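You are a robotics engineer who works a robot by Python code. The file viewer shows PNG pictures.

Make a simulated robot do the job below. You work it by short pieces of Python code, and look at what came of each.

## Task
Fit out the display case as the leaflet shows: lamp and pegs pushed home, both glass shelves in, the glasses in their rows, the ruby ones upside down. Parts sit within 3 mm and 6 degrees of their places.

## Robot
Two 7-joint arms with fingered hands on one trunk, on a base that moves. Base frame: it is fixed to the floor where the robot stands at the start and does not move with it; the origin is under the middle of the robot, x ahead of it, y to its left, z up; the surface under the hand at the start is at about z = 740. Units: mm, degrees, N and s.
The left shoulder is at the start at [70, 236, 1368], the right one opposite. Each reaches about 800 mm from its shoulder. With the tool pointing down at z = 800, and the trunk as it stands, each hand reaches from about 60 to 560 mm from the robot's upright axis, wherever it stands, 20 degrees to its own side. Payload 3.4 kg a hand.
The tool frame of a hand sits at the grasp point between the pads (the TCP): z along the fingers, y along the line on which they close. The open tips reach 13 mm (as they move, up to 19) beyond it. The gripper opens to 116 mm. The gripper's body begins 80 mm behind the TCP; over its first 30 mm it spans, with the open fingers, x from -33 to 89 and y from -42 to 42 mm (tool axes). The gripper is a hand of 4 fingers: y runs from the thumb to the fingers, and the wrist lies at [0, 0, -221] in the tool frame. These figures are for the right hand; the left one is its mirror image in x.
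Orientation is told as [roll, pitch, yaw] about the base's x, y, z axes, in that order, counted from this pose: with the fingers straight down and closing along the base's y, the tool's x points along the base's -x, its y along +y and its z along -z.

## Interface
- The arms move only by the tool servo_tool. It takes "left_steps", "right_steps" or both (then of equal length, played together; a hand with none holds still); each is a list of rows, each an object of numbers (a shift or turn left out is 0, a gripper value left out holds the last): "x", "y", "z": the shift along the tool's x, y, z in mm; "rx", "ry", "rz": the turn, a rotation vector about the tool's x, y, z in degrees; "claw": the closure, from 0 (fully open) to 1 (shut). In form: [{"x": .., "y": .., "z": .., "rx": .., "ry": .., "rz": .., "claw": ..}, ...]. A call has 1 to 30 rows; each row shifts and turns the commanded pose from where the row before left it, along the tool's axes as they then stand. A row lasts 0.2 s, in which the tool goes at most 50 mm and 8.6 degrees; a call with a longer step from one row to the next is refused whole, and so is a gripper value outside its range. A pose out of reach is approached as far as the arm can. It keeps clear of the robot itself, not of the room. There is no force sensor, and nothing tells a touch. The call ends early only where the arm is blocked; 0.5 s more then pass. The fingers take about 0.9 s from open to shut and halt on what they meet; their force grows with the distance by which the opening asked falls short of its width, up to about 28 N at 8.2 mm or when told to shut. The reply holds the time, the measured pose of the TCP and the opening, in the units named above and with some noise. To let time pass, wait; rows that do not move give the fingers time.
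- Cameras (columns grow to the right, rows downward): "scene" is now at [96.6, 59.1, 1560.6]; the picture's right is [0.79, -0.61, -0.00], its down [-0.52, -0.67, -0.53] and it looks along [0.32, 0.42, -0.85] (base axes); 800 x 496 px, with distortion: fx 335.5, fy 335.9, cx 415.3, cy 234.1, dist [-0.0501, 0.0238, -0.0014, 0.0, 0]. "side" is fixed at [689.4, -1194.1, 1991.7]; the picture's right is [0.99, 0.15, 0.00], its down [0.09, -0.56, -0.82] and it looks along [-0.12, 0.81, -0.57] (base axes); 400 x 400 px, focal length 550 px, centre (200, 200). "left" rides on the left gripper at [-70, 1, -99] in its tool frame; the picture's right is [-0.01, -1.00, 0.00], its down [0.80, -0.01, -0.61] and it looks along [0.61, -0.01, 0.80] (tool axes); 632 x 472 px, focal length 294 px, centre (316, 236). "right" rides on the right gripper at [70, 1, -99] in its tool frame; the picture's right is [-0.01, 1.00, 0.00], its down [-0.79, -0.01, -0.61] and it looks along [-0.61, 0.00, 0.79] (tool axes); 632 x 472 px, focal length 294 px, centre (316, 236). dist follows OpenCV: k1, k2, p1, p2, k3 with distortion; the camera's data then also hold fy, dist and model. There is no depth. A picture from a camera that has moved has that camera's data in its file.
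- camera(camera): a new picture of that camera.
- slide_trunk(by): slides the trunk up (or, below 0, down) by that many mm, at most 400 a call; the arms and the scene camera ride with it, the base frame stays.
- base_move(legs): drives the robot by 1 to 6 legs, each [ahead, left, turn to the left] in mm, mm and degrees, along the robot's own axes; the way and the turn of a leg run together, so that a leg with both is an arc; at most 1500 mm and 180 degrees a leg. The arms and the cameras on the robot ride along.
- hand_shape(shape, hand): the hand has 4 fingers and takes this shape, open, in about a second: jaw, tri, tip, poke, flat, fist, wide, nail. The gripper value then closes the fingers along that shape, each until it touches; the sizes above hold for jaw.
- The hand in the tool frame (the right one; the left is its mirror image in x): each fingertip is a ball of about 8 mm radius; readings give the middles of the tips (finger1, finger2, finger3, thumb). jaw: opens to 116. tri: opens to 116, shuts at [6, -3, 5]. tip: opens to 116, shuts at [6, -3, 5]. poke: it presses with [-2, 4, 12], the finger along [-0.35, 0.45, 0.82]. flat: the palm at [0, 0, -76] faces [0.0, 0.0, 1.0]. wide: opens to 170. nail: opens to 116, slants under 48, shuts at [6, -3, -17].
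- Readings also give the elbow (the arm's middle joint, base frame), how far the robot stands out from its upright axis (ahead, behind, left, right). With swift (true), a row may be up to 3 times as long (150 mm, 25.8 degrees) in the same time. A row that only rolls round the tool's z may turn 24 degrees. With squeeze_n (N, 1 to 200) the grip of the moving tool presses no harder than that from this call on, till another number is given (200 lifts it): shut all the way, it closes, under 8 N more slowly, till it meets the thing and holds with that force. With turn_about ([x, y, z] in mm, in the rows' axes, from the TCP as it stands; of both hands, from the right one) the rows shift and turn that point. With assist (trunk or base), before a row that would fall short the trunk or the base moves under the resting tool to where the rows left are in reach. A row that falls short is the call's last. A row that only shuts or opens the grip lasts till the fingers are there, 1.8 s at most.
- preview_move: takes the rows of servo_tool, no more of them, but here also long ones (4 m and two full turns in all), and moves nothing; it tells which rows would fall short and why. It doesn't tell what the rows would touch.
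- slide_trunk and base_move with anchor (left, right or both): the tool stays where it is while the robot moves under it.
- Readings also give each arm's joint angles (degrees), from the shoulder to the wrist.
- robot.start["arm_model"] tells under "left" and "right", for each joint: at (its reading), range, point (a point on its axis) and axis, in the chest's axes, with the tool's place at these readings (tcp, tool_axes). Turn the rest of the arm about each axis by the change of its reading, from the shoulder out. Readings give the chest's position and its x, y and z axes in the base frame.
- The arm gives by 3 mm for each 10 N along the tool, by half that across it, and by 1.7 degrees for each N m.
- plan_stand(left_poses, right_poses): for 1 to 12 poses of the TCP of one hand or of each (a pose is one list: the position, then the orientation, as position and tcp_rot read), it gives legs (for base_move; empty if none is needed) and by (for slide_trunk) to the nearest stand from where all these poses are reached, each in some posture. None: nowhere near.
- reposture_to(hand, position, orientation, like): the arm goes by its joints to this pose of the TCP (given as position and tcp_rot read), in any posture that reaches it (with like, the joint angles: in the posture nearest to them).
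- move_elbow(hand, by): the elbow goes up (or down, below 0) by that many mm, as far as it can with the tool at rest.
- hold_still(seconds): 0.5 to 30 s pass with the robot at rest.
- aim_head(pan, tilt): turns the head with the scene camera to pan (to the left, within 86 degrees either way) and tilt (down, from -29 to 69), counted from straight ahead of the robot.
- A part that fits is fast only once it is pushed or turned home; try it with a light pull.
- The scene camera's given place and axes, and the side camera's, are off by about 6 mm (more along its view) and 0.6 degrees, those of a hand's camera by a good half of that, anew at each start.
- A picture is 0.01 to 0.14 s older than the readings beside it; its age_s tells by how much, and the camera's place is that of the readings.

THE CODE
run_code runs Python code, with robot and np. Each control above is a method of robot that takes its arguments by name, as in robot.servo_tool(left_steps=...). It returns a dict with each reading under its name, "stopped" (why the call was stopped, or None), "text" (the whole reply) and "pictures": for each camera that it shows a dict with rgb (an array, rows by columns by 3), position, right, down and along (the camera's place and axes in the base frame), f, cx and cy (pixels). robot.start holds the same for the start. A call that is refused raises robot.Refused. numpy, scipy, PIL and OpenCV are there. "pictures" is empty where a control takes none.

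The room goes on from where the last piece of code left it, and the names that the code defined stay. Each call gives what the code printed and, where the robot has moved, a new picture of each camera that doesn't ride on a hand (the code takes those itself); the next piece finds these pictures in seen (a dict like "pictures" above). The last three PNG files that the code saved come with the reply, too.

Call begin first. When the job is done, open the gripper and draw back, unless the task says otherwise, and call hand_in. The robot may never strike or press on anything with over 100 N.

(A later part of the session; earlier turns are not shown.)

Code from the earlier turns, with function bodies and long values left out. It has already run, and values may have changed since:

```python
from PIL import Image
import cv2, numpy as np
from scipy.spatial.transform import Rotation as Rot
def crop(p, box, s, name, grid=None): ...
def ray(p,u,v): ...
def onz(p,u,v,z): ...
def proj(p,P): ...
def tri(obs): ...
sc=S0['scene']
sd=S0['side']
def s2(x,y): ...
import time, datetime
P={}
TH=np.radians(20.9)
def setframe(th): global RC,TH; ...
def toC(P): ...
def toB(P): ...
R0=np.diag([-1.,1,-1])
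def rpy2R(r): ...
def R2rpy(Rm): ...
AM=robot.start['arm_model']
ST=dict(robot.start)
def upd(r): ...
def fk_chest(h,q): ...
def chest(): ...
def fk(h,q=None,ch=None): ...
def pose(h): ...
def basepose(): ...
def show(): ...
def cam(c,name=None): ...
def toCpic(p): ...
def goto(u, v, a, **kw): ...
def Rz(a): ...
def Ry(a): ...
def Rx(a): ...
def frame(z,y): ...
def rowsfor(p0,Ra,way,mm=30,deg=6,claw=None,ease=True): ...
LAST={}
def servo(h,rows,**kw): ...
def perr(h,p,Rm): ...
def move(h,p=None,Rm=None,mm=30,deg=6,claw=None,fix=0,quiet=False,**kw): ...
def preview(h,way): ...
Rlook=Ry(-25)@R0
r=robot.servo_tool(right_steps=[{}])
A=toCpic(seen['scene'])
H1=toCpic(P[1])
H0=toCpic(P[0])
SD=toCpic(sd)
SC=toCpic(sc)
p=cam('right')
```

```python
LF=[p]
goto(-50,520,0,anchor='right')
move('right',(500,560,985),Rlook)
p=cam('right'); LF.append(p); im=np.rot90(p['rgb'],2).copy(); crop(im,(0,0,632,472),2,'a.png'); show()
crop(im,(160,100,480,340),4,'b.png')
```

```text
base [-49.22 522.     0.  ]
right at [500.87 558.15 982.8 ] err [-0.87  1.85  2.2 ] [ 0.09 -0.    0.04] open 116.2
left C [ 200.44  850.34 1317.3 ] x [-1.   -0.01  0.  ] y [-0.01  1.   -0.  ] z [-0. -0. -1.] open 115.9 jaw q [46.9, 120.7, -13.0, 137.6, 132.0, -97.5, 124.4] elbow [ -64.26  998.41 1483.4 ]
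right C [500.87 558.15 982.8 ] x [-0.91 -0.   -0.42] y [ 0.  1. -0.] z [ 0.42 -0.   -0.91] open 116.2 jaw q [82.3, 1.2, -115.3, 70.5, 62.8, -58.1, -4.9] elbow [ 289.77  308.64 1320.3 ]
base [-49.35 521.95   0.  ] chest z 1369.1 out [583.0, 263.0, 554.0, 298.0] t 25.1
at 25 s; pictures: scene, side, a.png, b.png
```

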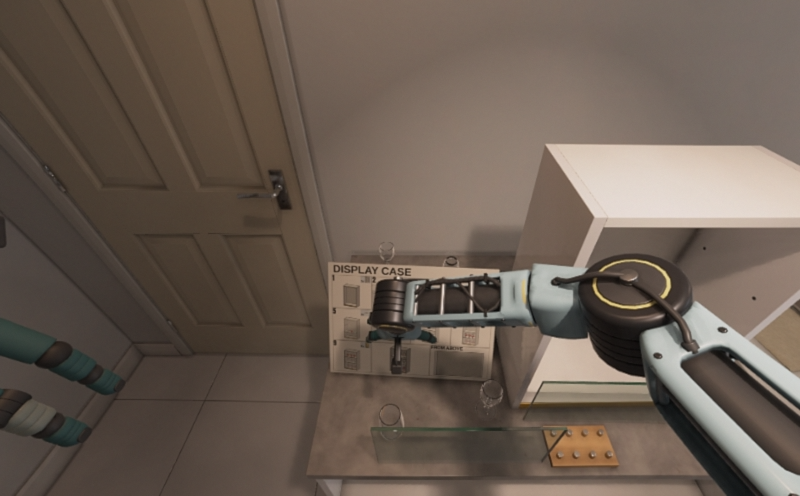

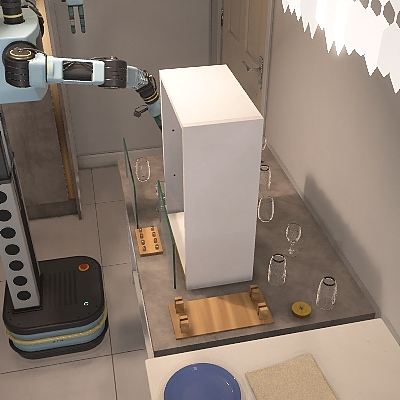

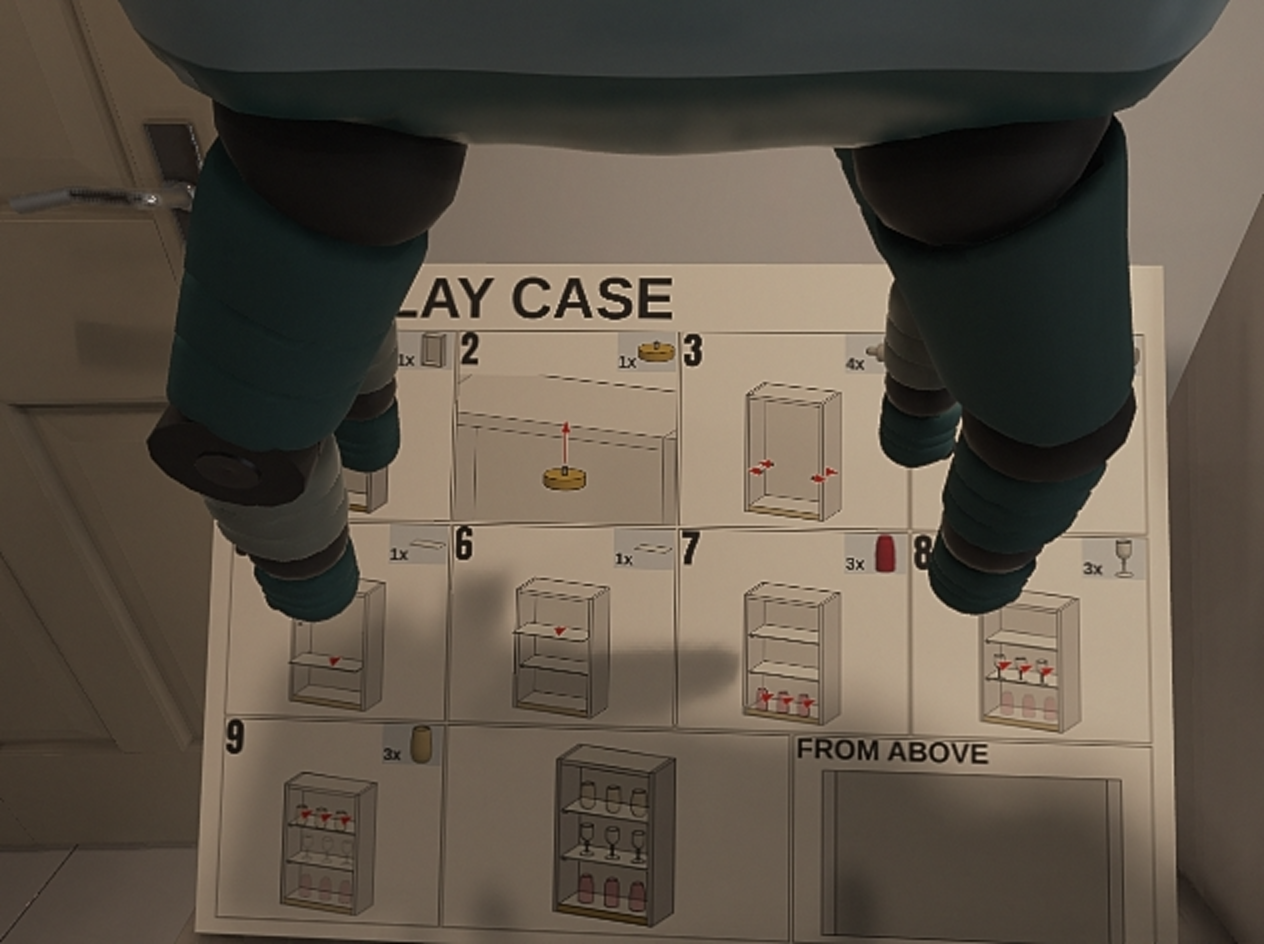

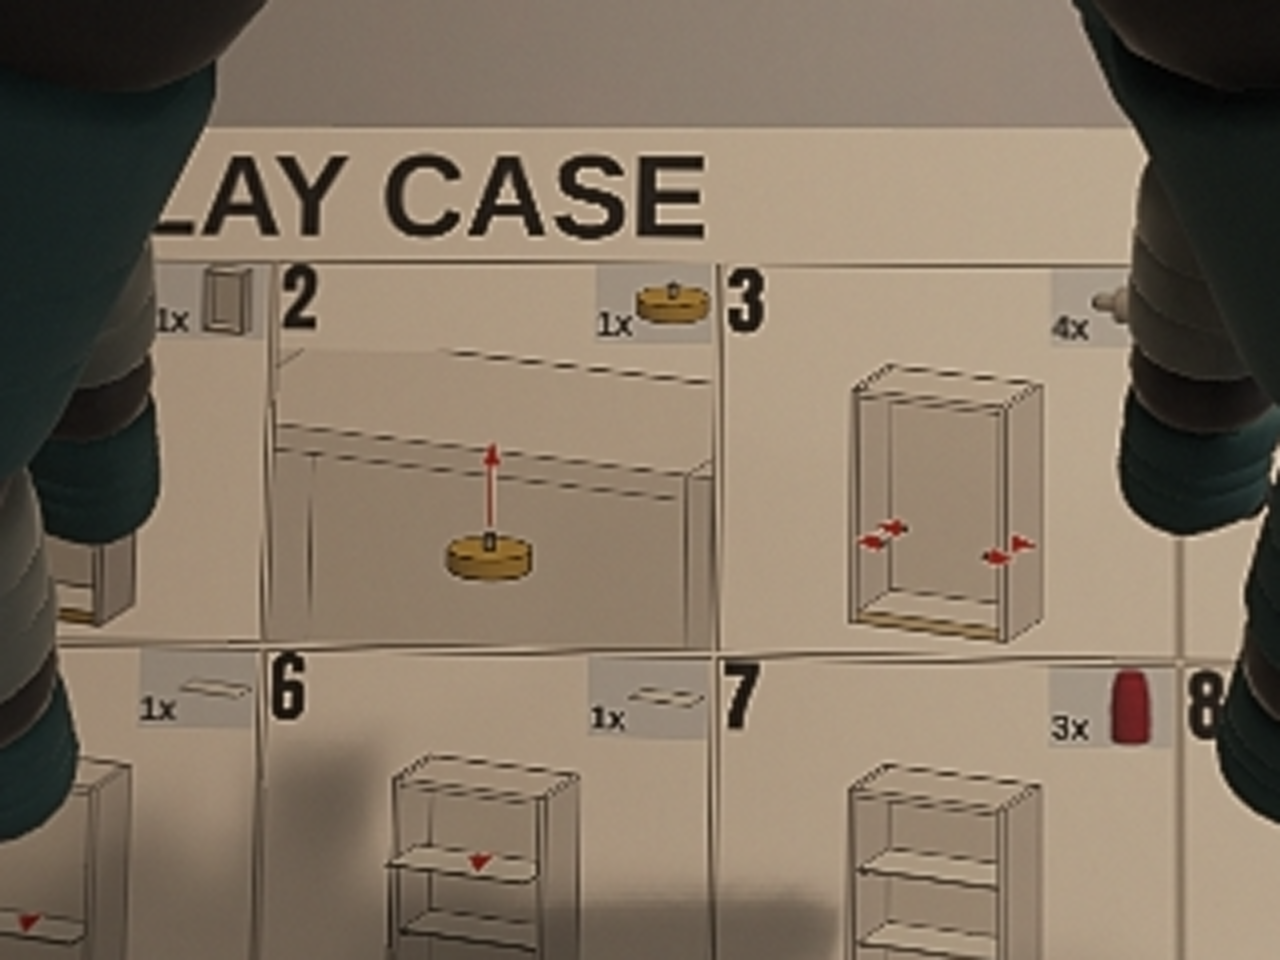

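```python
move('right',(400,500,1100),Rlook)
move('right',(280,330,1150),R0)
Rl=Ry(-50)@R0
print(preview('left',[((400,760,1250),Ry(-25)@R0),((700,620,1200),Rl)]))
move('left',(400,760,1250),Ry(-25)@R0)
move('left',(700,620,1200),Rl)
pl=cam('left'); crop(pl,(0,0,632,472),2,'a.png',20); show()
```

```text
right at [ 399.84  501.03 1103.5 ] err [ 0.16 -1.03 -3.5 ] [0.09 0.2  0.04] open 116.2
right at [ 280.46  329.1  1148.5 ] err [-0.46  0.9   1.5 ] [-0.1 -0.  -0.2] open 116.2
left hand would fall short: row 2 (row 2: joint 1, 2 at its end (1 is at the shoulder); short by 119.0 mm and 9.0 degrees; another posture of the arm reaches the last pose; with assist the robot looks for a place from which the rows are in reach)
left fingertips at the last pose, as now bent (base frame): [[422.0, 896.0, 1211.0], [399.0, 887.0, 1182.0], [447.0, 764.0, 1182.0], [469.0, 773.0, 1211.0]]
left at [ 398.26  760.67 1250.6 ] err [ 1.74 -0.67 -0.6 ] [-0.09  0.    0.06] open 115.9
left at [ 590.87  671.07 1217.  ] err [109.13 -51.07 -17.  ] [ 0.24 -8.8  -0.18] open 115.9
left C [ 590.87  671.07 1217.  ] x [-0.75 -0.01 -0.66] y [-0.  1. -0.] z [ 0.66 -0.   -0.75] open 115.9 jaw q [-65.4, 146.6, 61.4, 94.5, 69.5, -54.5, 161.5] elbow [ 245.66  890.56 1451.6 ]
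right C [ 280.35  328.82 1148.3 ] x [-1. -0. -0.] y [-0.  1.  0.] z [ 0.  0. -1.] open 116.2 jaw q [111.5, 65.0, -111.0, 138.3, 94.9, -82.2, -18.6] elbow [ 156.07   52.69 1408.5 ]
base [-49.35 521.95   0.  ] chest z 1366.9 out [673.0, 263.0, 440.0, 538.0] t 36.4
at 36 s; pictures: scene, side, a.png
```

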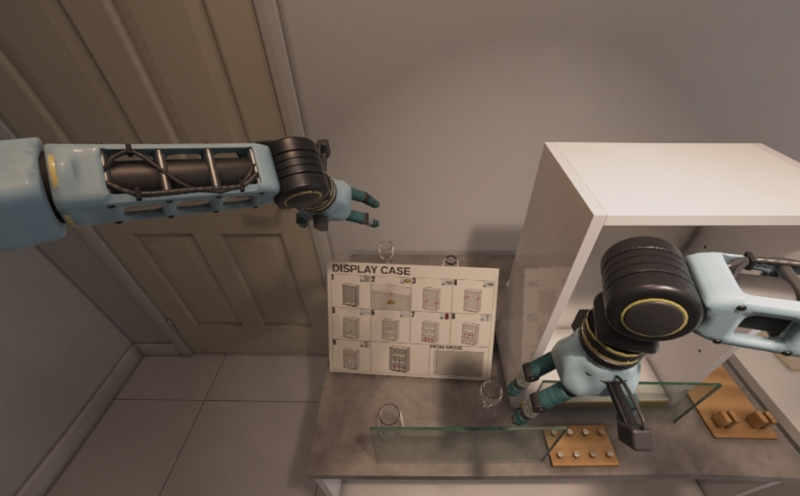

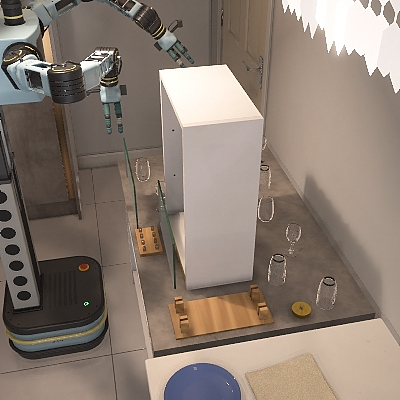

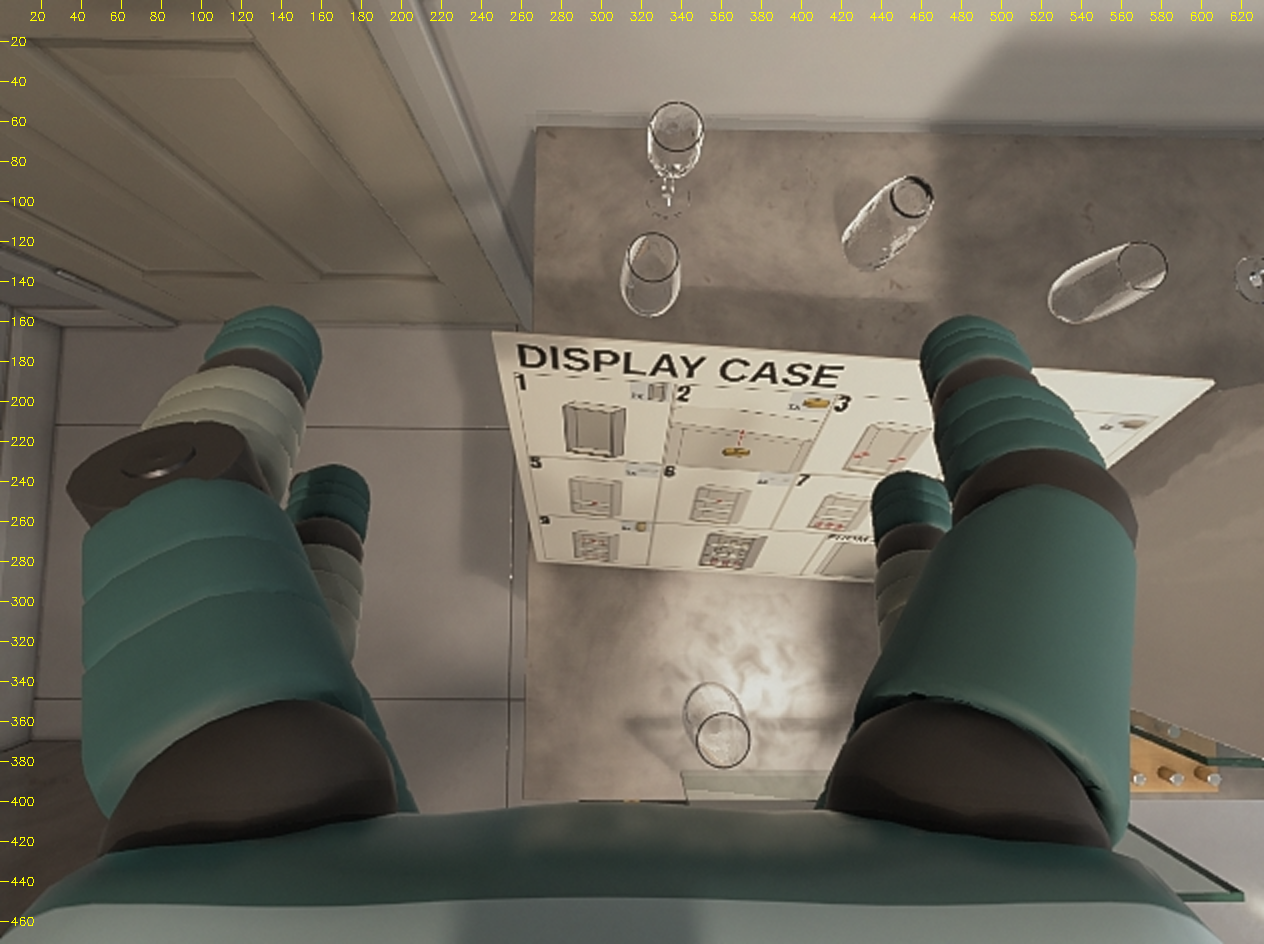

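```python
def rodr(a,t):
    x,y,z=a; c=np.cos(t); s=np.sin(t); C=1-c
    return np.array([[c+x*x*C,x*y*C-z*s,x*z*C+y*s],[y*x*C+z*s,c+y*y*C,y*z*C-x*s],[z*x*C-y*s,z*y*C+x*s,c+z*z*C]])
AMn={}
for h in AM:
    m=AM[h]; ax=np.array(m['axis'],float); ax/=np.linalg.norm(ax,axis=1)[:,None]
    U,_,Vt=np.linalg.svd(np.array(m['tool_axes']).T)
    AMn[h]=dict(ax=ax,pt=np.array(m['point'],float),at=np.array(m['at']),tcp=np.array(m['tcp'],float),R=U@Vt,rng=np.array(m['range']))
def fk_chest(h,q):
    m=AMn[h]; Rm=np.eye(3); t=np.zeros(3); pts=np.zeros((7,3));axs=np.zeros((7,3)); dq=np.radians(np.asarray(q)-m['at'])
    for i in range(7):
        a=m['ax'][i]; p=m['pt'][i]
        pts[i]=Rm@p+t; axs[i]=Rm@a
        Ri=rodr(a,dq[i]); t=Rm@(p-Ri@p)+t; Rm=Rm@Ri
    return Rm@m['tcp']+t, Rm@m['R'], pts, axs
def stand_now():
    u,v,a=basepose(); return (u,v,a,ST['chest position'][2])
def chestC(st):
    A=Rz(st[2]); return np.array([st[0],st[1],st[3]])+A@np.array([2.5,1,0]),A
def fkC(h,q,st=None):
    c,A=chestC(st or stand_now()); p,Rm,pts,axs=fk_chest(h,q)
    return A@p+c,A@Rm,pts@A.T+c,axs@A.T
def logR(M):
    w=np.array([M[2,1]-M[1,2],M[0,2]-M[2,0],M[1,0]-M[0,1]])/2; s=np.linalg.norm(w); c=(np.trace(M)-1)/2
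    return w*(np.arctan2(s,c)/s) if s>1e-9 else w
def ik(h,p,Rm,q0,st=None,it=60,center=0.0):
    c,A=chestC(st or stand_now()); pt=A.T@(np.array(p,float)-c); Rt=A.T@Rm
    rng=AMn[h]['rng']; q=np.clip(np.array(q0,float),rng[:,0]+1,rng[:,1]-1); mid=rng.mean(1); half=(rng[:,1]-rng[:,0])/2
    for k in range(it):
        pc,Rc,pts,axs=fk_chest(h,q)
        e=np.r_[pt-pc,200*logR(Rt@Rc.T)]
        if np.linalg.norm(e)<0.3 and (center==0 or k>it//2): return q,True
        J=np.vstack([np.cross(axs,pc-pts).T,200*axs.T])
        n=np.linalg.norm(e); 
        if n>120: e*=120/n
        Jp=J.T@np.linalg.inv(J@J.T+25*np.eye(6))
        dq=Jp@e
        if center and k<=it//2-3:
            g=-((q-mid)/half)**5*center; dq+=(np.eye(7)-Jp@J)@g
        q=np.clip(q+np.degrees(dq),rng[:,0]+1,rng[:,1]-1)
    return q,np.linalg.norm(e)<1
def margin(h,q):
    rng=AMn[h]['rng']; return float(np.min(np.minimum(q-rng[:,0],rng[:,1]-q)))
def ikall(h,p,Rm,st=None,n=40,seed=0):
    rs=np.random.RandomState(seed); rng=AMn[h]['rng']; out=[]
    for i in range(n):
        q0=rng[:,0]+(rng[:,1]-rng[:,0])*(0.1+0.8*rs.rand(7))
        q,ok=ik(h,p,Rm,q0,st)
        if ok and all(np.abs(q-o).max()>15 for o in out): out.append(q)
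    return sorted(out,key=lambda q:-margin(h,q))
# clearance model
BOX={'case_l':((448,268,740),(675,288,1325)),'case_r':((448,-92,740),(675,-72,1325)),'case_t':((448,-92,1300),(675,288,1325)),'case_b':((660,-92,740),(675,288,1325)),'case_f':((448,-92,740),(675,288,775)),
 'counter':((305,-320,0),(1010,770,740)),'table':((265,-1800,0),(1010,-350,745)),'wall':((1005,-3000,0),(1100,3000,2500)),
 'pane1':((400,-95,740),(425,270,930)),'pane2':((320,245,740),(335,610,935))}
for i in range(5): BOX['leaf%d'%i]=((520+i*32,340,740+i*53),(562+i*32,765,793+i*53))
def spheres(h,q,st=None,opening=40):
    p,Rm,pts,axs=fkC(h,q,st); S=[]; sx=1 if h=='right' else -1
    for t in np.linspace(0.2,1,5): S.append((*(pts[1]+(pts[3]-pts[1])*t),68,0))
    for t in np.linspace(0.15,1,7): S.append((*(pts[3]+(pts[5]-pts[3])*t),58 if t<0.4 else 52,1))
    for loc,r in [((0,0,-175),46),((0,0,-140),44),((0,12,-100),37),((0,-12,-100),37),((70,0,-103),24),((65,0,-135),16)]:
        S.append((*(p+Rm@(np.array(loc)*[sx,1,1])),r,2))
    for x in(-19,19):
        for s in(-1,1):
            S.append((*(p+Rm@np.array([x,s*(opening/2+8),5])),9,3))
            S.append((*(p+Rm@np.array([x,s*(opening/4+34),-30])),12,3))
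            S.append((*(p+Rm@np.array([x,s*(opening/8+34),-60])),14,3))
    return np.array(S)
def clear(h,q,st=None,opening=40,skip=(),parts=(0,1,2,3)):
    S=spheres(h,q,st,opening); S=S[np.isin(S[:,4],parts)]; best=(1e9,'',-1)
    for n,(lo,hi) in BOX.items():
        if n in skip: continue
        d=np.linalg.norm(np.maximum(0,np.maximum(np.array(lo)-S[:,:3],S[:,:3]-np.array(hi))),axis=1)-S[:,3]
        i=d.argmin()
        if d[i]<best[0]: best=(round(float(d[i]),1),n,int(S[i,4]))
    return best
def listik(h,p,Rm,st=None,n=40,opening=40,top=8,skip=()):
    sols=ikall(h,p,Rm,st,n)
    for q in sols[:top]: print(' ',np.round(q).astype(int),'m',round(margin(h,q)),'elb',np.round(fkC(h,q,st)[2][3]),clear(h,q,st,opening,skip),clear(h,q,st,opening,skip,(0,1)))
    return sols
t0=time.time()
print(fkC('left',ST['left_joint angles'])[0],pose('left')[0],fkC('right',ST['right_joint angles'])[0],pose('right')[0])
s=listik('left',(400,760,1250),Ry(-50)@R0)
s=listik('left',(700,620,1200),Rl)
print(time.time()-t0)
for n,pt in dict(W2=(334,98),T2=(325,145),R1=(434,121),T3=(537,149),W3=(629,139),T1=(355,353),cBL=(268,63),cFL=(261,398),leafBL=(269,281)).items(): print(n,onz(pl,*pt,740))
for n,pt in dict(R2=(530,722),R3=(680,793),W3=(577,638),T3=(499,533),R1=(492,440),lamp=(604,815)).items(): print(n,onz(SD,*s2(*pt),740))
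```

```text
[ 591.86  665.06 1220.84] [ 590.87  671.07 1217.  ] [ 279.24  325.96 1150.26] [ 280.35  328.82 1148.3 ]
  [ 61   3 -36  60  10 -68 121] m 26 elb [ 272.  757. 1255.] (168.2, 'leaf4', 3) (280.5, 'case_t', 1)
  [ 85  17 -85  60  45 -56 146] m 26 elb [ 290.  808. 1344.] (168.2, 'leaf4', 3) (280.5, 'case_t', 1)
  [  76   15  -70   60 -145   61  -41] m 19 elb [ 287.  801. 1314.] (168.2, 'leaf4', 3) (280.4, 'case_l', 1)
  [  99   14 -113   60   63  -46  156] m 16 elb [ 291.  799. 1401.] (168.2, 'leaf4', 3) (280.5, 'case_l', 1)
  [ 109    8 -134   60 -101   36  -19] m 13 elb [ 286.  774. 1439.] (168.2, 'leaf4', 3) (280.4, 'case_t', 1)
  [  65    7  -45   60 -163   66  -53] m 1 elb [ 277.  772. 1268.] (168.1, 'leaf4', 3) (280.4, 'case_l', 1)
  [ 54 -16  -3  60 163  66 -79] m 1 elb [ 251.  681. 1237.] (168.2, 'leaf4', 3) (250.1, 'pane2', 0)
  [ 54 -22   7  60 -25 -64  96] m 1 elb [ 245.  658. 1242.] (168.2, 'leaf4', 3) (251.9, 'pane2', 0)
1.1459341049194336
W2 [911.89 631.58 740.  ]
T2 [810.51 649.64 740.  ]
R1 [865.3  421.47 740.  ]
T3 [808.28 206.35 740.  ]
W3 [832.54  10.69 740.  ]
T1 [389.34 586.57 740.  ]
cBL [986.29 771.7  740.  ]
cFL [302.07 770.53 740.  ]
leafBL [529.19 759.78 740.  ]
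R2 [ 750.26 -106.9   740.  ]
R3 [ 868.66 -242.87  740.  ]
W3 [850.35  17.19 740.  ]
T3 [825.02 233.92 740.  ]
R1 [882.36 442.11 740.  ]
lamp [ 779.67 -255.47  740.  ]
at 36 s; pictures: none, as the robot has not moved
```

```python
def repo(h,p,Rm,like=None):
    kw=dict(hand=h,position=[float(x) for x in toB(p)],orientation=[float(x) for x in R2rpy(RC@Rm)])
    if like is not None: kw['like']=[float(x) for x in like]
    try: r=upd(robot.reposture_to(**kw))
    except robot.Refused as e:
        print('REFUSED',e); return False
    e,a=perr(h,p,Rm); print(h,'repo err',e,a,'q',ST[h+'_joint angles']); return not r.get('stopped')
def go(h,p,Rm=None,**kw):
    Rm=pose(h)[1] if Rm is None else Rm
    t=preview(h,[(p,Rm)])
    if not t.startswith('every row'): print('NOT MOVED:',t.split('\n')[0]); return False
    return move(h,p,Rm,**kw)
Ra=Ry(-40)@R0
go('left',(380,850,1250),Ra)
s=listik('left',(380,850,1250),Ra)
q,ok=ik('left',(380,850,1250),Ra,[60,20,-40,70,10,-70,120]); print(q,ok)
repo('left',(380,850,1250),Ra,q); show()
```

```text
left at [ 383.97  849.95 1249.6 ] err [-3.97  0.05  0.4 ] [0.23 0.3  0.19] open 115.9
  [  64  103  -53  142 -105   63  -43] m 2 elb [  -8. 1029. 1400.] (351.6, 'leaf4', 3) (495.0, 'pane2', 1)
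  [   9   44   20  142 -129  108  -65] m 2 elb [  77.  954. 1182.] (351.7, 'leaf4', 3) (419.9, 'pane2', 0)
  [ 29 121 -24 142  81 -44 143] m 2 elb [ -18.  998. 1493.] (351.7, 'leaf4', 3) (495.0, 'pane2', 1)
  [ -10   67   30  142 -116   89  -52] m 2 elb [  30. 1015. 1270.] (351.7, 'leaf4', 3) (477.5, 'pane2', 0)
  [ 150  105 -133  142   68  -80  131] m 2 elb [  13. 1027. 1313.] (351.6, 'leaf4', 3) (486.7, 'pane2', 0)
  [  2  55  22 142  58 -99 122] m 2 elb [  53.  988. 1220.] (351.7, 'leaf4', 3) (459.3, 'pane2', 0)
  [  12   36   19  142   45 -114  109] m 1 elb [  94.  926. 1162.] (351.6, 'leaf4', 3) (381.9, 'pane2', 0)
  [ 14 146 -19 142 -90  19 -34] m 1 elb [  -7.  918. 1588.] (351.6, 'leaf4', 3) (495.0, 'pane2', 1)
[ -1.8   59.92  24.53 142.44  60.23 -95.2  124.21] True
left repo err [-0.8  -2.01  0.9 ] [-0.08  0.1  -0.16] q [-9.4, 68.2, 29.4, 142.5, 64.1, -88.2, 128.6]
left C [ 380.8   852.01 1249.1 ] x [-0.76 -0.   -0.64] y [-0.  1.  0.] z [ 0.64  0.   -0.76] open 115.9 jaw q [-9.4, 68.2, 29.4, 142.5, 64.1, -88.2, 128.6] elbow [  27.59 1018.89 1274.5 ]
right C [ 280.47  329.42 1148.3 ] x [-1. -0.  0.] y [-0.  1.  0.] z [-0.  0. -1.] open 116.2 jaw q [111.5, 64.8, -111.0, 138.0, 95.0, -82.2, -18.8] elbow [ 155.06   52.86 1408.  ]
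base [-49.35 521.95   0.  ] chest z 1365.6 out [462.0, 263.0, 571.0, 537.0] t 41.1
at 41 s; pictures: scene, side
```

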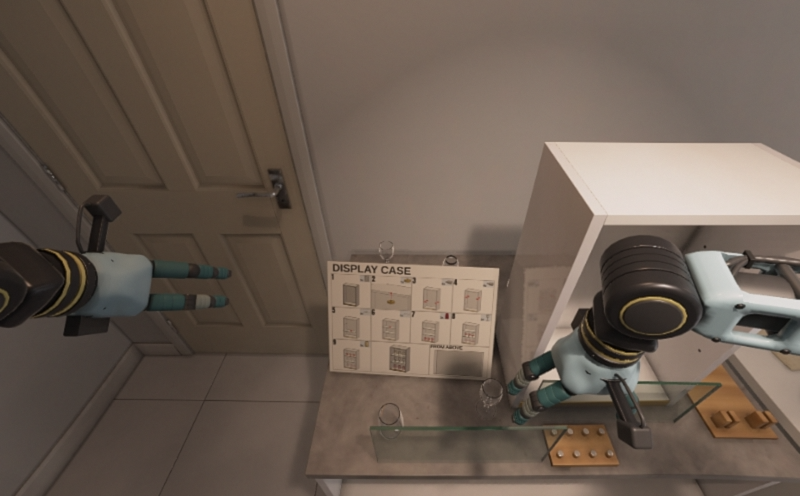

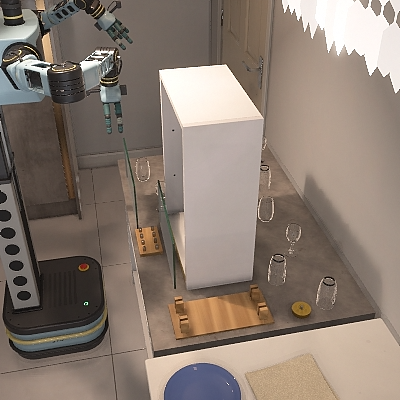

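```python
def simpath(h,way,q=None,st=None,opening=None,skip=(),parts=(0,1,2,3),start=None):
    q=np.array(ST[h+'_joint angles'] if q is None else q,float)
    p0,Ra=start or pose(h); best=(1e9,'',-1); allok=True; mm=1e9
    if opening is None: opening=ST[h+'_opening']
    for p1,R1 in way:
        p1=np.array(p1,float); rv=logR(Ra.T@R1) if np.trace(Ra.T@R1)>-0.99 else Rot.from_matrix(Ra.T@R1).as_rotvec()
        n=max(1,int(max(np.linalg.norm(p1-p0)/20,np.degrees(np.linalg.norm(rv))/5)))
        for t in np.arange(1,n+1)/n:
            q,ok=ik(h,p0+(p1-p0)*t,Ra@Rot.from_rotvec(rv*t).as_matrix(),q,st); allok&=ok
            c=clear(h,q,st,opening,skip,parts); best=min(best,c); mm=min(mm,margin(h,q))
        p0,Ra=p1,R1
    return allok,best,q,mm
def go(h,p,Rm=None,minc=20,skip=(),parts=(0,1,2,3),**kw):
    Rm=pose(h)[1] if Rm is None else Rm
    t=preview(h,[(p,Rm)])
    if not t.startswith('every row'): print('NOT MOVED:',t.split('\n')[0]); return False
    ok,c,q,mm=simpath(h,[(p,Rm)],skip=skip,parts=parts)
    if c[0]<minc: print('NOT MOVED: clearance',c); return False
    return move(h,p,Rm,**kw)
def shot(h,n=2,name=None):
    # still picture with the pose averaged over several readings
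    ps=[];Rs=[]
    for i in range(n):
        upd(robot.hold_still(seconds=0.5)); a,b=pose(h); ps.append(a); Rs.append(b)
    p=cam(h,name); p['tcp']=np.mean(ps,0); p['R']=Rot.from_matrix(np.array(Rs)).mean().as_matrix(); p['h']=h
    if h in HE: applyHE(p)
    return p
HE={}
def applyHE(p):
    t,Rc,f=HE[p['h']]; p['position']=p['tcp']+p['R']@t; M=p['R']@Rc
    p['right'],p['down'],p['along']=M[:,0],M[:,1],M[:,2]; p['f']=f; return p
go('right',(200,250,1100),R0)
goto(-200,450,0)
for i in range(6):
    upd(robot.hold_still(seconds=0.5)); print(ST['left_position'],ST['left_tcp_rot'],ST['right_position'],ST['right_tcp_rot'],ST['robot x, y, heading'])
CAL={'left':[],'right':[]}
def lookpose(h,target,dist,Rm):
    sx=1 if h=='right' else -1
    camp=np.array([70*sx,1,-99.]); al=np.array([-0.61*sx,0,0.79]); dn=np.array([-0.79*sx,0,-0.61])
    d=al-0.15*dn; d/=np.linalg.norm(d)
    return np.array(target)-Rm@(camp+d*dist)
tg=(600,560,890)
for yaw,pit,roll,dist in [(0,60,0,380),(0,75,0,330),(-25,70,0,340),(-25,70,30,340),(0,70,35,330),(15,70,0,360),(0,70,-35,330),(-20,60,-30,330),(-10,50,0,280)]:
    Rm=Rz(yaw)@Ry(-pit)@R0@Rz(roll); pp=lookpose('left',tg,dist,Rm)
    print(pp,simpath('left',[(pp,Rm)]))
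```

```text
NOT MOVED: right hand would fall short: row 1 (row 1: joint 4 at its end (1 is at the shoulder); short by 81.0 mm and 0.0 degrees; the last pose is in reach with the trunk moved by -200.0 mm; with assist the robot looks for a place from which the rows are in reach)
base [-196.7  450.3    0.4]
[-62.4, 811.3, 1250.6] [0.0, -40.1, 21.2] [31.3, 289.1, 1147.1] [0.2, 0.1, 21.3] [-344.4, 350.5, 21.3]
[-62.7, 811.1, 1250.7] [0.0, -40.1, 21.2] [31.0, 288.9, 1147.2] [0.2, 0.1, 21.3] [-344.4, 350.5, 21.3]
[-62.6, 811.2, 1250.7] [0.0, -40.1, 21.2] [31.1, 289.0, 1147.2] [0.1, 0.1, 21.3] [-344.4, 350.5, 21.3]
[-62.5, 811.2, 1250.7] [0.0, -40.1, 21.2] [31.2, 289.0, 1147.2] [0.1, 0.1, 21.3] [-344.4, 350.5, 21.3]
[-62.5, 811.2, 1250.7] [0.0, -40.1, 21.2] [31.2, 289.0, 1147.1] [0.1, 0.1, 21.3] [-344.4, 350.5, 21.3]
[-62.6, 811.2, 1250.6] [0.0, -40.1, 21.2] [31.2, 289.0, 1147.1] [0.1, 0.1, 21.3] [-344.4, 350.5, 21.3]
[ 455.83  559.   1106.09] (np.False_, (218.2, 'case_l', 3), array([-65.  , 146.  ,  63.67, 104.91,  21.09, -69.53, 171.  ]), 1.0)
[ 440.7   559.   1026.59] (True, (80.8, 'pane2', 2), array([ 22.28,  17.24, -47.55,  83.12, -43.04, -42.4 , 167.68]), 1.0743122204696078)
[ 460.61  623.89 1047.52] (True, (110.8, 'pane2', 3), array([ 28.1 ,  37.02, -43.23,  83.79,  33.32, -14.87, 103.01]), 2.2465713553301327)
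[ 436.35  582.63 1035.02] (True, (65.5, 'pane2', 3), array([ 26.37,  35.59, -47.69,  88.41,   7.66, -17.32,  97.98]), 1.4090510865979127)
[ 447.4   507.15 1024.  ] (np.False_, (189.4, 'pane2', 3), array([-65.  , 146.  ,  49.97, 104.59,   5.61, -81.66, 171.  ]), 1.0)
[ 439.51  515.96 1062.64] (np.False_, (236.7, 'pane2', 3), array([ -65.  ,  146.  ,   72.01,  109.77,   17.64, -109.01,  171.  ]), 1.0)
[ 447.8   611.21 1025.08] (True, (72.7, 'pane2', 3), array([ 12.7 ,  10.57, -24.82,  86.83, -27.82, -33.31, 171.  ]), 1.0)
[ 498.37  644.33 1053.08] (True, (120.7, 'leaf3', 3), array([ 34.  ,  29.08, -35.74,  76.09,  37.94, -32.28, 123.49]), 3.344165091802836)
[ 532.02  570.97 1034.39] (np.False_, (184.5, 'pane2', 3), array([-65.  , 146.  ,  54.38,  81.53,  32.61, -35.62, 171.  ]), 1.0)
at 46 s; pictures: scene, side
```

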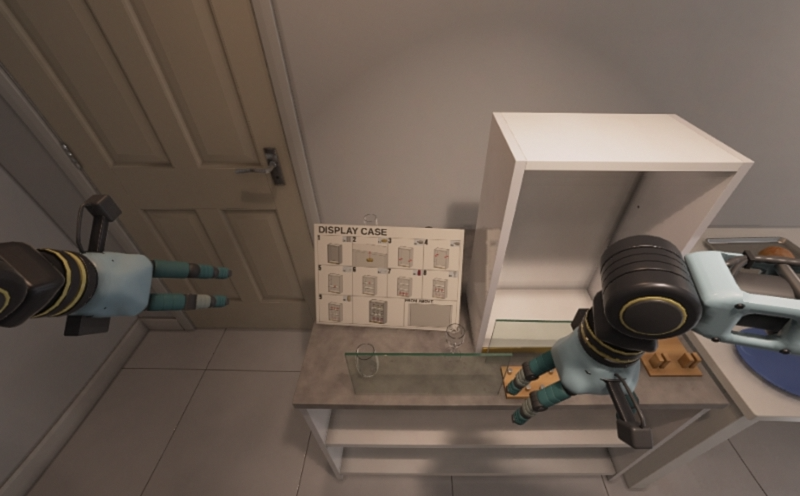

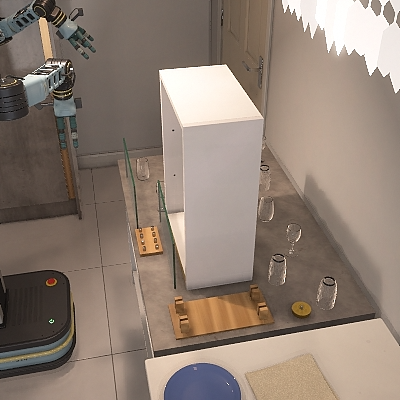

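```python
def jpath(h,q0,q1,st=None,opening=116,skip=()):
    q0=np.array(q0,float); n=max(2,int(np.abs(q1-q0).max()/5))
    return min(clear(h,q0+(q1-q0)*t,st,opening,skip) for t in np.linspace(0,1,n))
def bestq(h,p,Rm,st=None,q0=None,wq=0.15,n=30,opening=None,skip=()):
    q0=np.array(ST[h+'_joint angles'] if q0 is None else q0,float)
    sols=ikall(h,p,Rm,st,n); q,ok=ik(h,p,Rm,q0,st,center=0.2)
    if ok: sols.append(q)
    if not sols: return None
    def sc(q):
        c=clear(h,q,st,opening or 60,skip,(0,1))[0]
        return min(margin(h,q),25)-wq*np.abs(q-q0).max()+min(c,60)*0.5-max(0,20-abs(q[5]))*0.5
    return max(sols,key=sc)
def jgo(h,p,Rm,q=None,minc=40,**kw):
    q=bestq(h,p,Rm,**kw) if q is None else q
    if q is None: print('no ik'); return False
    c=jpath(h,ST[h+'_joint angles'],q,opening=ST[h+'_opening'])
    if c[0]<minc: print('NOT MOVED: joint path clearance',c,np.round(q)); return False
    return repo(h,p,Rm,q)
views=[(0,50,0,420),(0,60,0,380),(-25,62,0,370),(-25,62,30,370),(0,62,35,370),(15,62,0,390),(0,62,-35,360),(-20,60,-30,340),(-10,50,0,290)]
for yaw,pit,roll,dist in views:
    Rm=Rz(yaw)@Ry(-pit)@R0@Rz(roll); pp=lookpose('left',tg,dist,Rm)
    if jgo('left',pp,Rm): CAL['left'].append(shot('left'))
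print(len(CAL['left']))
def montage(ps,name,cols=3,s=0.66):
    ims=[cv2.resize(p['rgb'] if isinstance(p,dict) else p,None,fx=s,fy=s,interpolation=cv2.INTER_AREA if s<1 else cv2.INTER_CUBIC) for p in ps]
    while len(ims)%cols: ims.append(np.zeros_like(ims[0]))
    Image.fromarray(np.vstack([np.hstack(ims[i:i+cols]) for i in range(0,len(ims),cols)])).save(name)
montage(CAL['left'],'a.png')
```

```text
left repo err [-0.54 -0.63 -0.48] [ 0.06 -0.1  -0.22] q [44.5, 8.7, -33.7, 86.0, 4.6, -76.4, 123.4]
left repo err [-0.93  0.29  0.09] [-0.05  0.    0.01] q [24.7, 5.1, -28.3, 93.2, -13.8, -59.9, 123.0]
left repo err [-0.8  -1.14 -0.87] [ 0.13  0.05 -0.12] q [48.4, 45.7, -62.8, 89.4, 35.9, -25.8, 120.1]
left repo err [-0.55 -0.27  0.55] [-0.16 -0.07 -0.15] q [46.7, 43.6, -66.2, 96.0, 19.5, -31.3, 106.0]
left repo err [0.13 0.28 0.82] [0.05 0.06 0.12] q [29.8, 6.7, -44.9, 86.1, -20.6, -59.2, 108.0]
left repo err [ 0.65  1.36 -0.17] [0.18 0.05 0.15] q [25.9, -10.1, -30.4, 83.2, -40.1, -66.8, 139.2]
REFUSED it found no way there; nothing moved
left repo err [-0.14  0.13  0.49] [-0.13 -0.17  0.09] q [25.6, 12.3, -9.8, 78.7, 32.2, -44.3, 101.1]
left repo err [-1.23 -0.79  0.24] [ 0.17 -0.13 -0.07] q [40.9, 3.1, -24.3, 60.2, 8.7, -48.1, 102.3]
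8
at 67 s; pictures: scene, side, a.png
```

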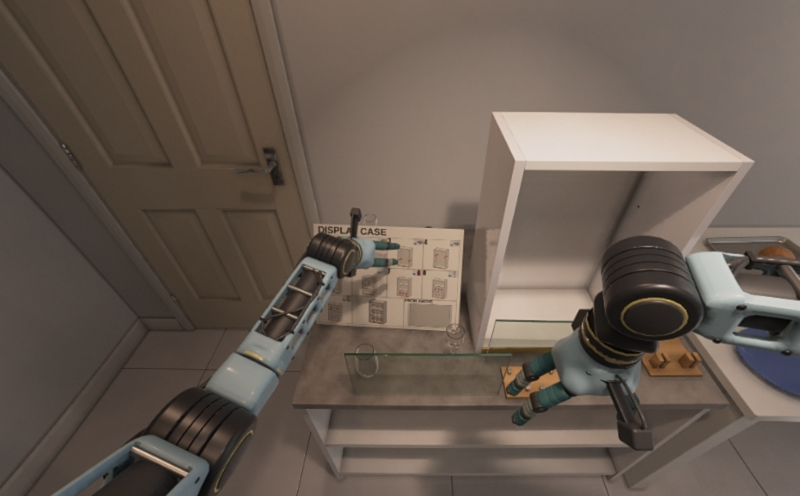

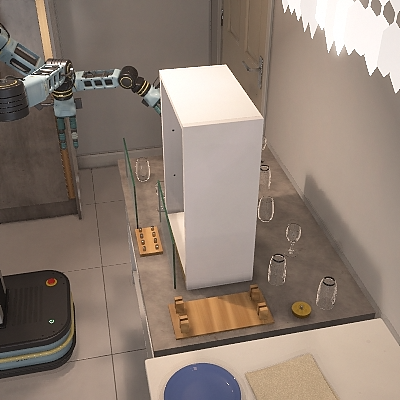

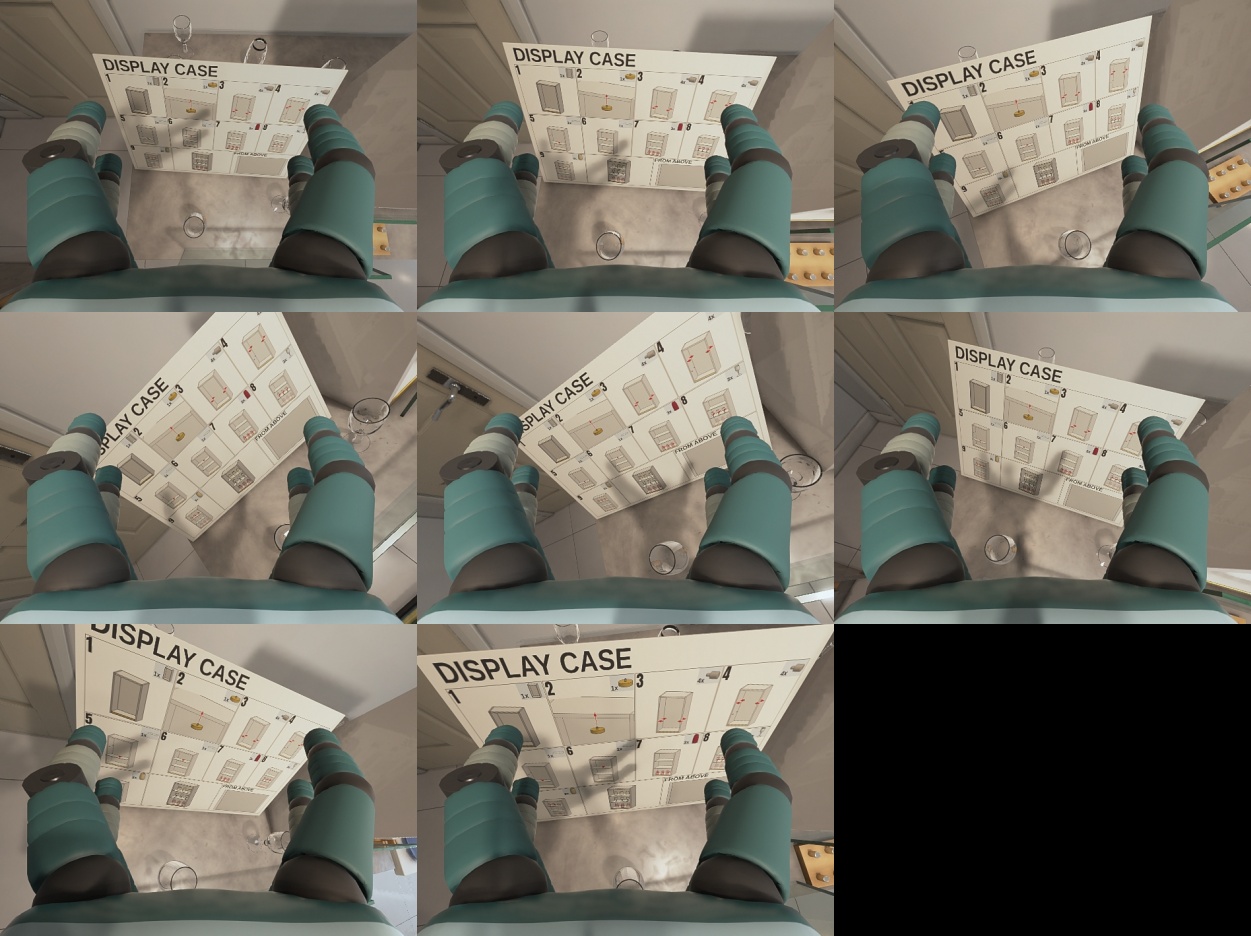

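```python
for h in ('left','right'):
  for q in ([-20,15,0,100,0,-60,0],[-30,20,0,110,0,-70,0],[-30,15,0,110,0,-30,0]):
    p_,R_,pts,_=fkC(h,q,(0,0,0,1368)); print(h,q,p_,R_[:,0],R_[:,2],pts[3])
def park(h,q=(-30,20,0,110,0,-70,0),minc=40):
    q=np.array(q,float); p_,R_,_,_=fkC(h,q); return jgo(h,p_,R_,q,minc=minc)
go('left',(330,700,1120),Ry(-40)@R0)
park('left')
views=[(0,20,0,400),(20,25,0,370),(20,25,35,370),(0,25,-35,360),(-15,20,0,380),(10,25,70,360),(0,15,0,300),(15,35,-60,330)]
for yaw,pit,roll,dist in views:
    Rm=Rz(yaw)@Ry(-pit)@R0; 
    al=Rm@np.array([-0.61,0,0.79]); al/=np.linalg.norm(al); Rm=rodr(al,np.radians(roll))@Rm
    pp=lookpose('right',tg,dist,Rm); q=bestq('right',pp,Rm)
    print(pp,q,None if q is None else clear('right',q,opening=116))
```

```text
left [-20, 15, 0, 100, 0, -60, 0] [379.2  344.44 826.83] [0.09 0.97 0.24] [ 0.35  0.2  -0.91] [   7.32  306.48 1110.38]
left [-30, 20, 0, 110, 0, -70, 0] [302.75 361.33 838.06] [0.17 0.94 0.3 ] [ 0.2   0.26 -0.94] [ -32.98  329.21 1131.5 ]
left [-30, 15, 0, 110, 0, -30, 0] [426.73 296.83 901.78] [0.13 0.97 0.23] [ 0.77  0.05 -0.64] [ -36.56  306.46 1125.24]
right [-20, 15, 0, 100, 0, -60, 0] [ 379.11 -344.45  825.99] [-0.09  0.97 -0.24] [ 0.35 -0.2  -0.91] [   7.27 -307.39 1109.75]
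right [-30, 20, 0, 110, 0, -70, 0] [ 302.67 -361.39  837.19] [-0.17  0.94 -0.3 ] [ 0.2  -0.26 -0.94] [ -33.01 -330.17 1130.81]
right [-30, 15, 0, 110, 0, -30, 0] [ 426.66 -297.05  901.06] [-0.13  0.97 -0.22] [ 0.77 -0.04 -0.64] [ -36.59 -307.41 1124.62]
left at [ 330.55  701.64 1118.6 ] err [-0.55 -1.64  1.4 ] [-0.23  0.2   0.01] open 115.9
left repo err [ 0.66 -0.02 -1.24] [0.14 0.05 0.04] q [-29.6, 20.4, -0.3, 109.9, 0.2, -70.0, 0.3]
[ 397.1   559.   1082.58] [ 80.16 -19.31 -89.68  33.48  65.16 -72.87 -33.09] (134.9, 'pane2', 3)
[ 417.48  492.5  1046.59] [ 75.65   3.84 -90.7   59.06  61.92 -61.9  -48.07] (100.1, 'pane2', 3)
[ 423.05  464.34 1038.08] [ 69.01  18.47 -83.99  64.63  80.19 -45.53 -43.43] (66.1, 'case_l', 1)
[ 409.76  586.89 1033.48] None None
[ 418.37  607.63 1069.5 ] None None
[ 409.49  479.97 1011.66] [ 44.76  21.86 -63.93  73.13  65.3  -27.68 -16.74] (33.7, 'pane2', 3)
[ 484.3   559.   1027.77] None None
[407.63 547.26 972.87] None None
at 72 s; pictures: scene, side
```

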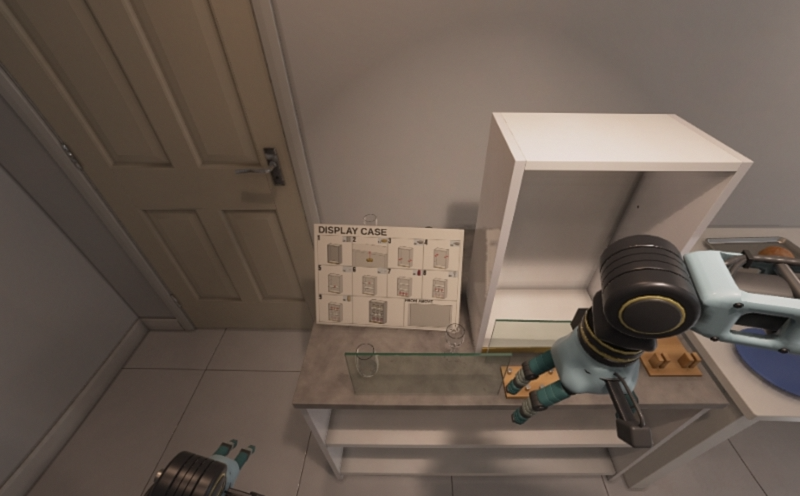

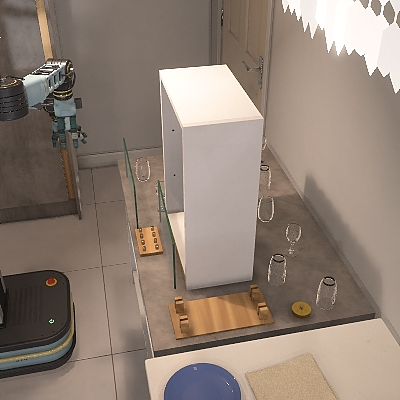

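```python
QP=(-55,20,0,115,0,-65,0)
print(fkC('left',QP,(0,0,0,1368))[0])
park('left',QP)
goto(-150,720,0)
views=[(0,20,0,400),(20,25,0,370),(20,25,35,390),(0,20,-35,380),(-15,20,0,380),(0,15,60,400),(0,15,0,300),(-15,15,-60,390)]
for yaw,pit,roll,dist in views:
    Rm=Rz(yaw)@Ry(-pit)@R0; 
    al=Rm@np.array([-0.61,0,0.79]); al/=np.linalg.norm(al); Rm=rodr(al,np.radians(roll))@Rm
    pp=lookpose('right',tg,dist,Rm)
    if jgo('right',pp,Rm,minc=55): CAL['right'].append(shot('right'))
montage(CAL['right'],'a.png'); show()
```

```text
[108.45 343.34 802.08]
left repo err [ 0.67 -0.27 -0.72] [-0.01 -0.11 -0.21] q [-54.6, 20.3, -0.4, 115.4, -0.1, -65.7, 0.7]
base [-150.46  726.69   -0.1 ]
right repo err [ 0.54 -0.44 -1.12] [-0.19 -0.4   0.23] q [98.5, 40.4, -113.2, 99.8, 74.8, -61.9, -24.9]
right repo err [-1.73  0.48  1.49] [ 0.1  -0.28 -0.1 ] q [71.5, 54.5, -87.0, 95.7, 67.2, -56.3, -63.9]
right repo err [-1.27 -0.65  0.42] [ 0.13 -0.    0.07] q [56.0, 61.6, -68.4, 86.0, 99.6, -51.7, -74.6]
right repo err [-0.14 -1.17 -0.95] [-0.1  -0.02  0.02] q [77.6, 23.8, -94.7, 88.9, 48.1, -90.8, -45.5]
right repo err [1.9  0.56 0.4 ] [ 0.12  0.07 -0.07] q [73.0, 28.5, -82.8, 87.8, 55.6, -82.8, -15.1]
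right repo err [ 0.19  0.55 -0.52] [0.22 0.07 0.04] q [47.4, 63.8, -60.2, 100.8, 88.0, -43.0, -20.8]
right repo err [-0.18 -0.8  -0.13] [-0.1  -0.   -0.13] q [67.6, 22.8, -73.8, 60.1, 59.8, -73.5, -53.5]
right repo err [-1.15 -1.58 -0.03] [-0.   -0.22 -0.14] q [78.1, -9.0, -99.7, 47.2, 50.1, -100.8, -61.5]
left C [ -38.56 1068.78  800.  ] x [0.28 0.94 0.2 ] y [ 0.96 -0.26 -0.11] z [-0.06  0.22 -0.97] open 115.9 jaw q [-54.6, 20.4, -0.5, 115.2, -0.2, -65.6, 0.7] elbow [-275.73 1057.12 1194.1 ]
right C [ 423.45  656.75 1071.7 ] x [-0.88 -0.48  0.06] y [-0.38  0.62 -0.69] z [ 0.29 -0.63 -0.72] open 116.3 jaw q [78.0, -9.1, -99.7, 47.2, 50.1, -100.8, -61.4] elbow [ 176.81  558.9  1307.8 ]
base [-150.56  726.72   -0.2 ] chest z 1366.9 out [633.0, 263.0, 394.0, 295.0] t 97.1
at 97 s; pictures: scene, side, a.png
```

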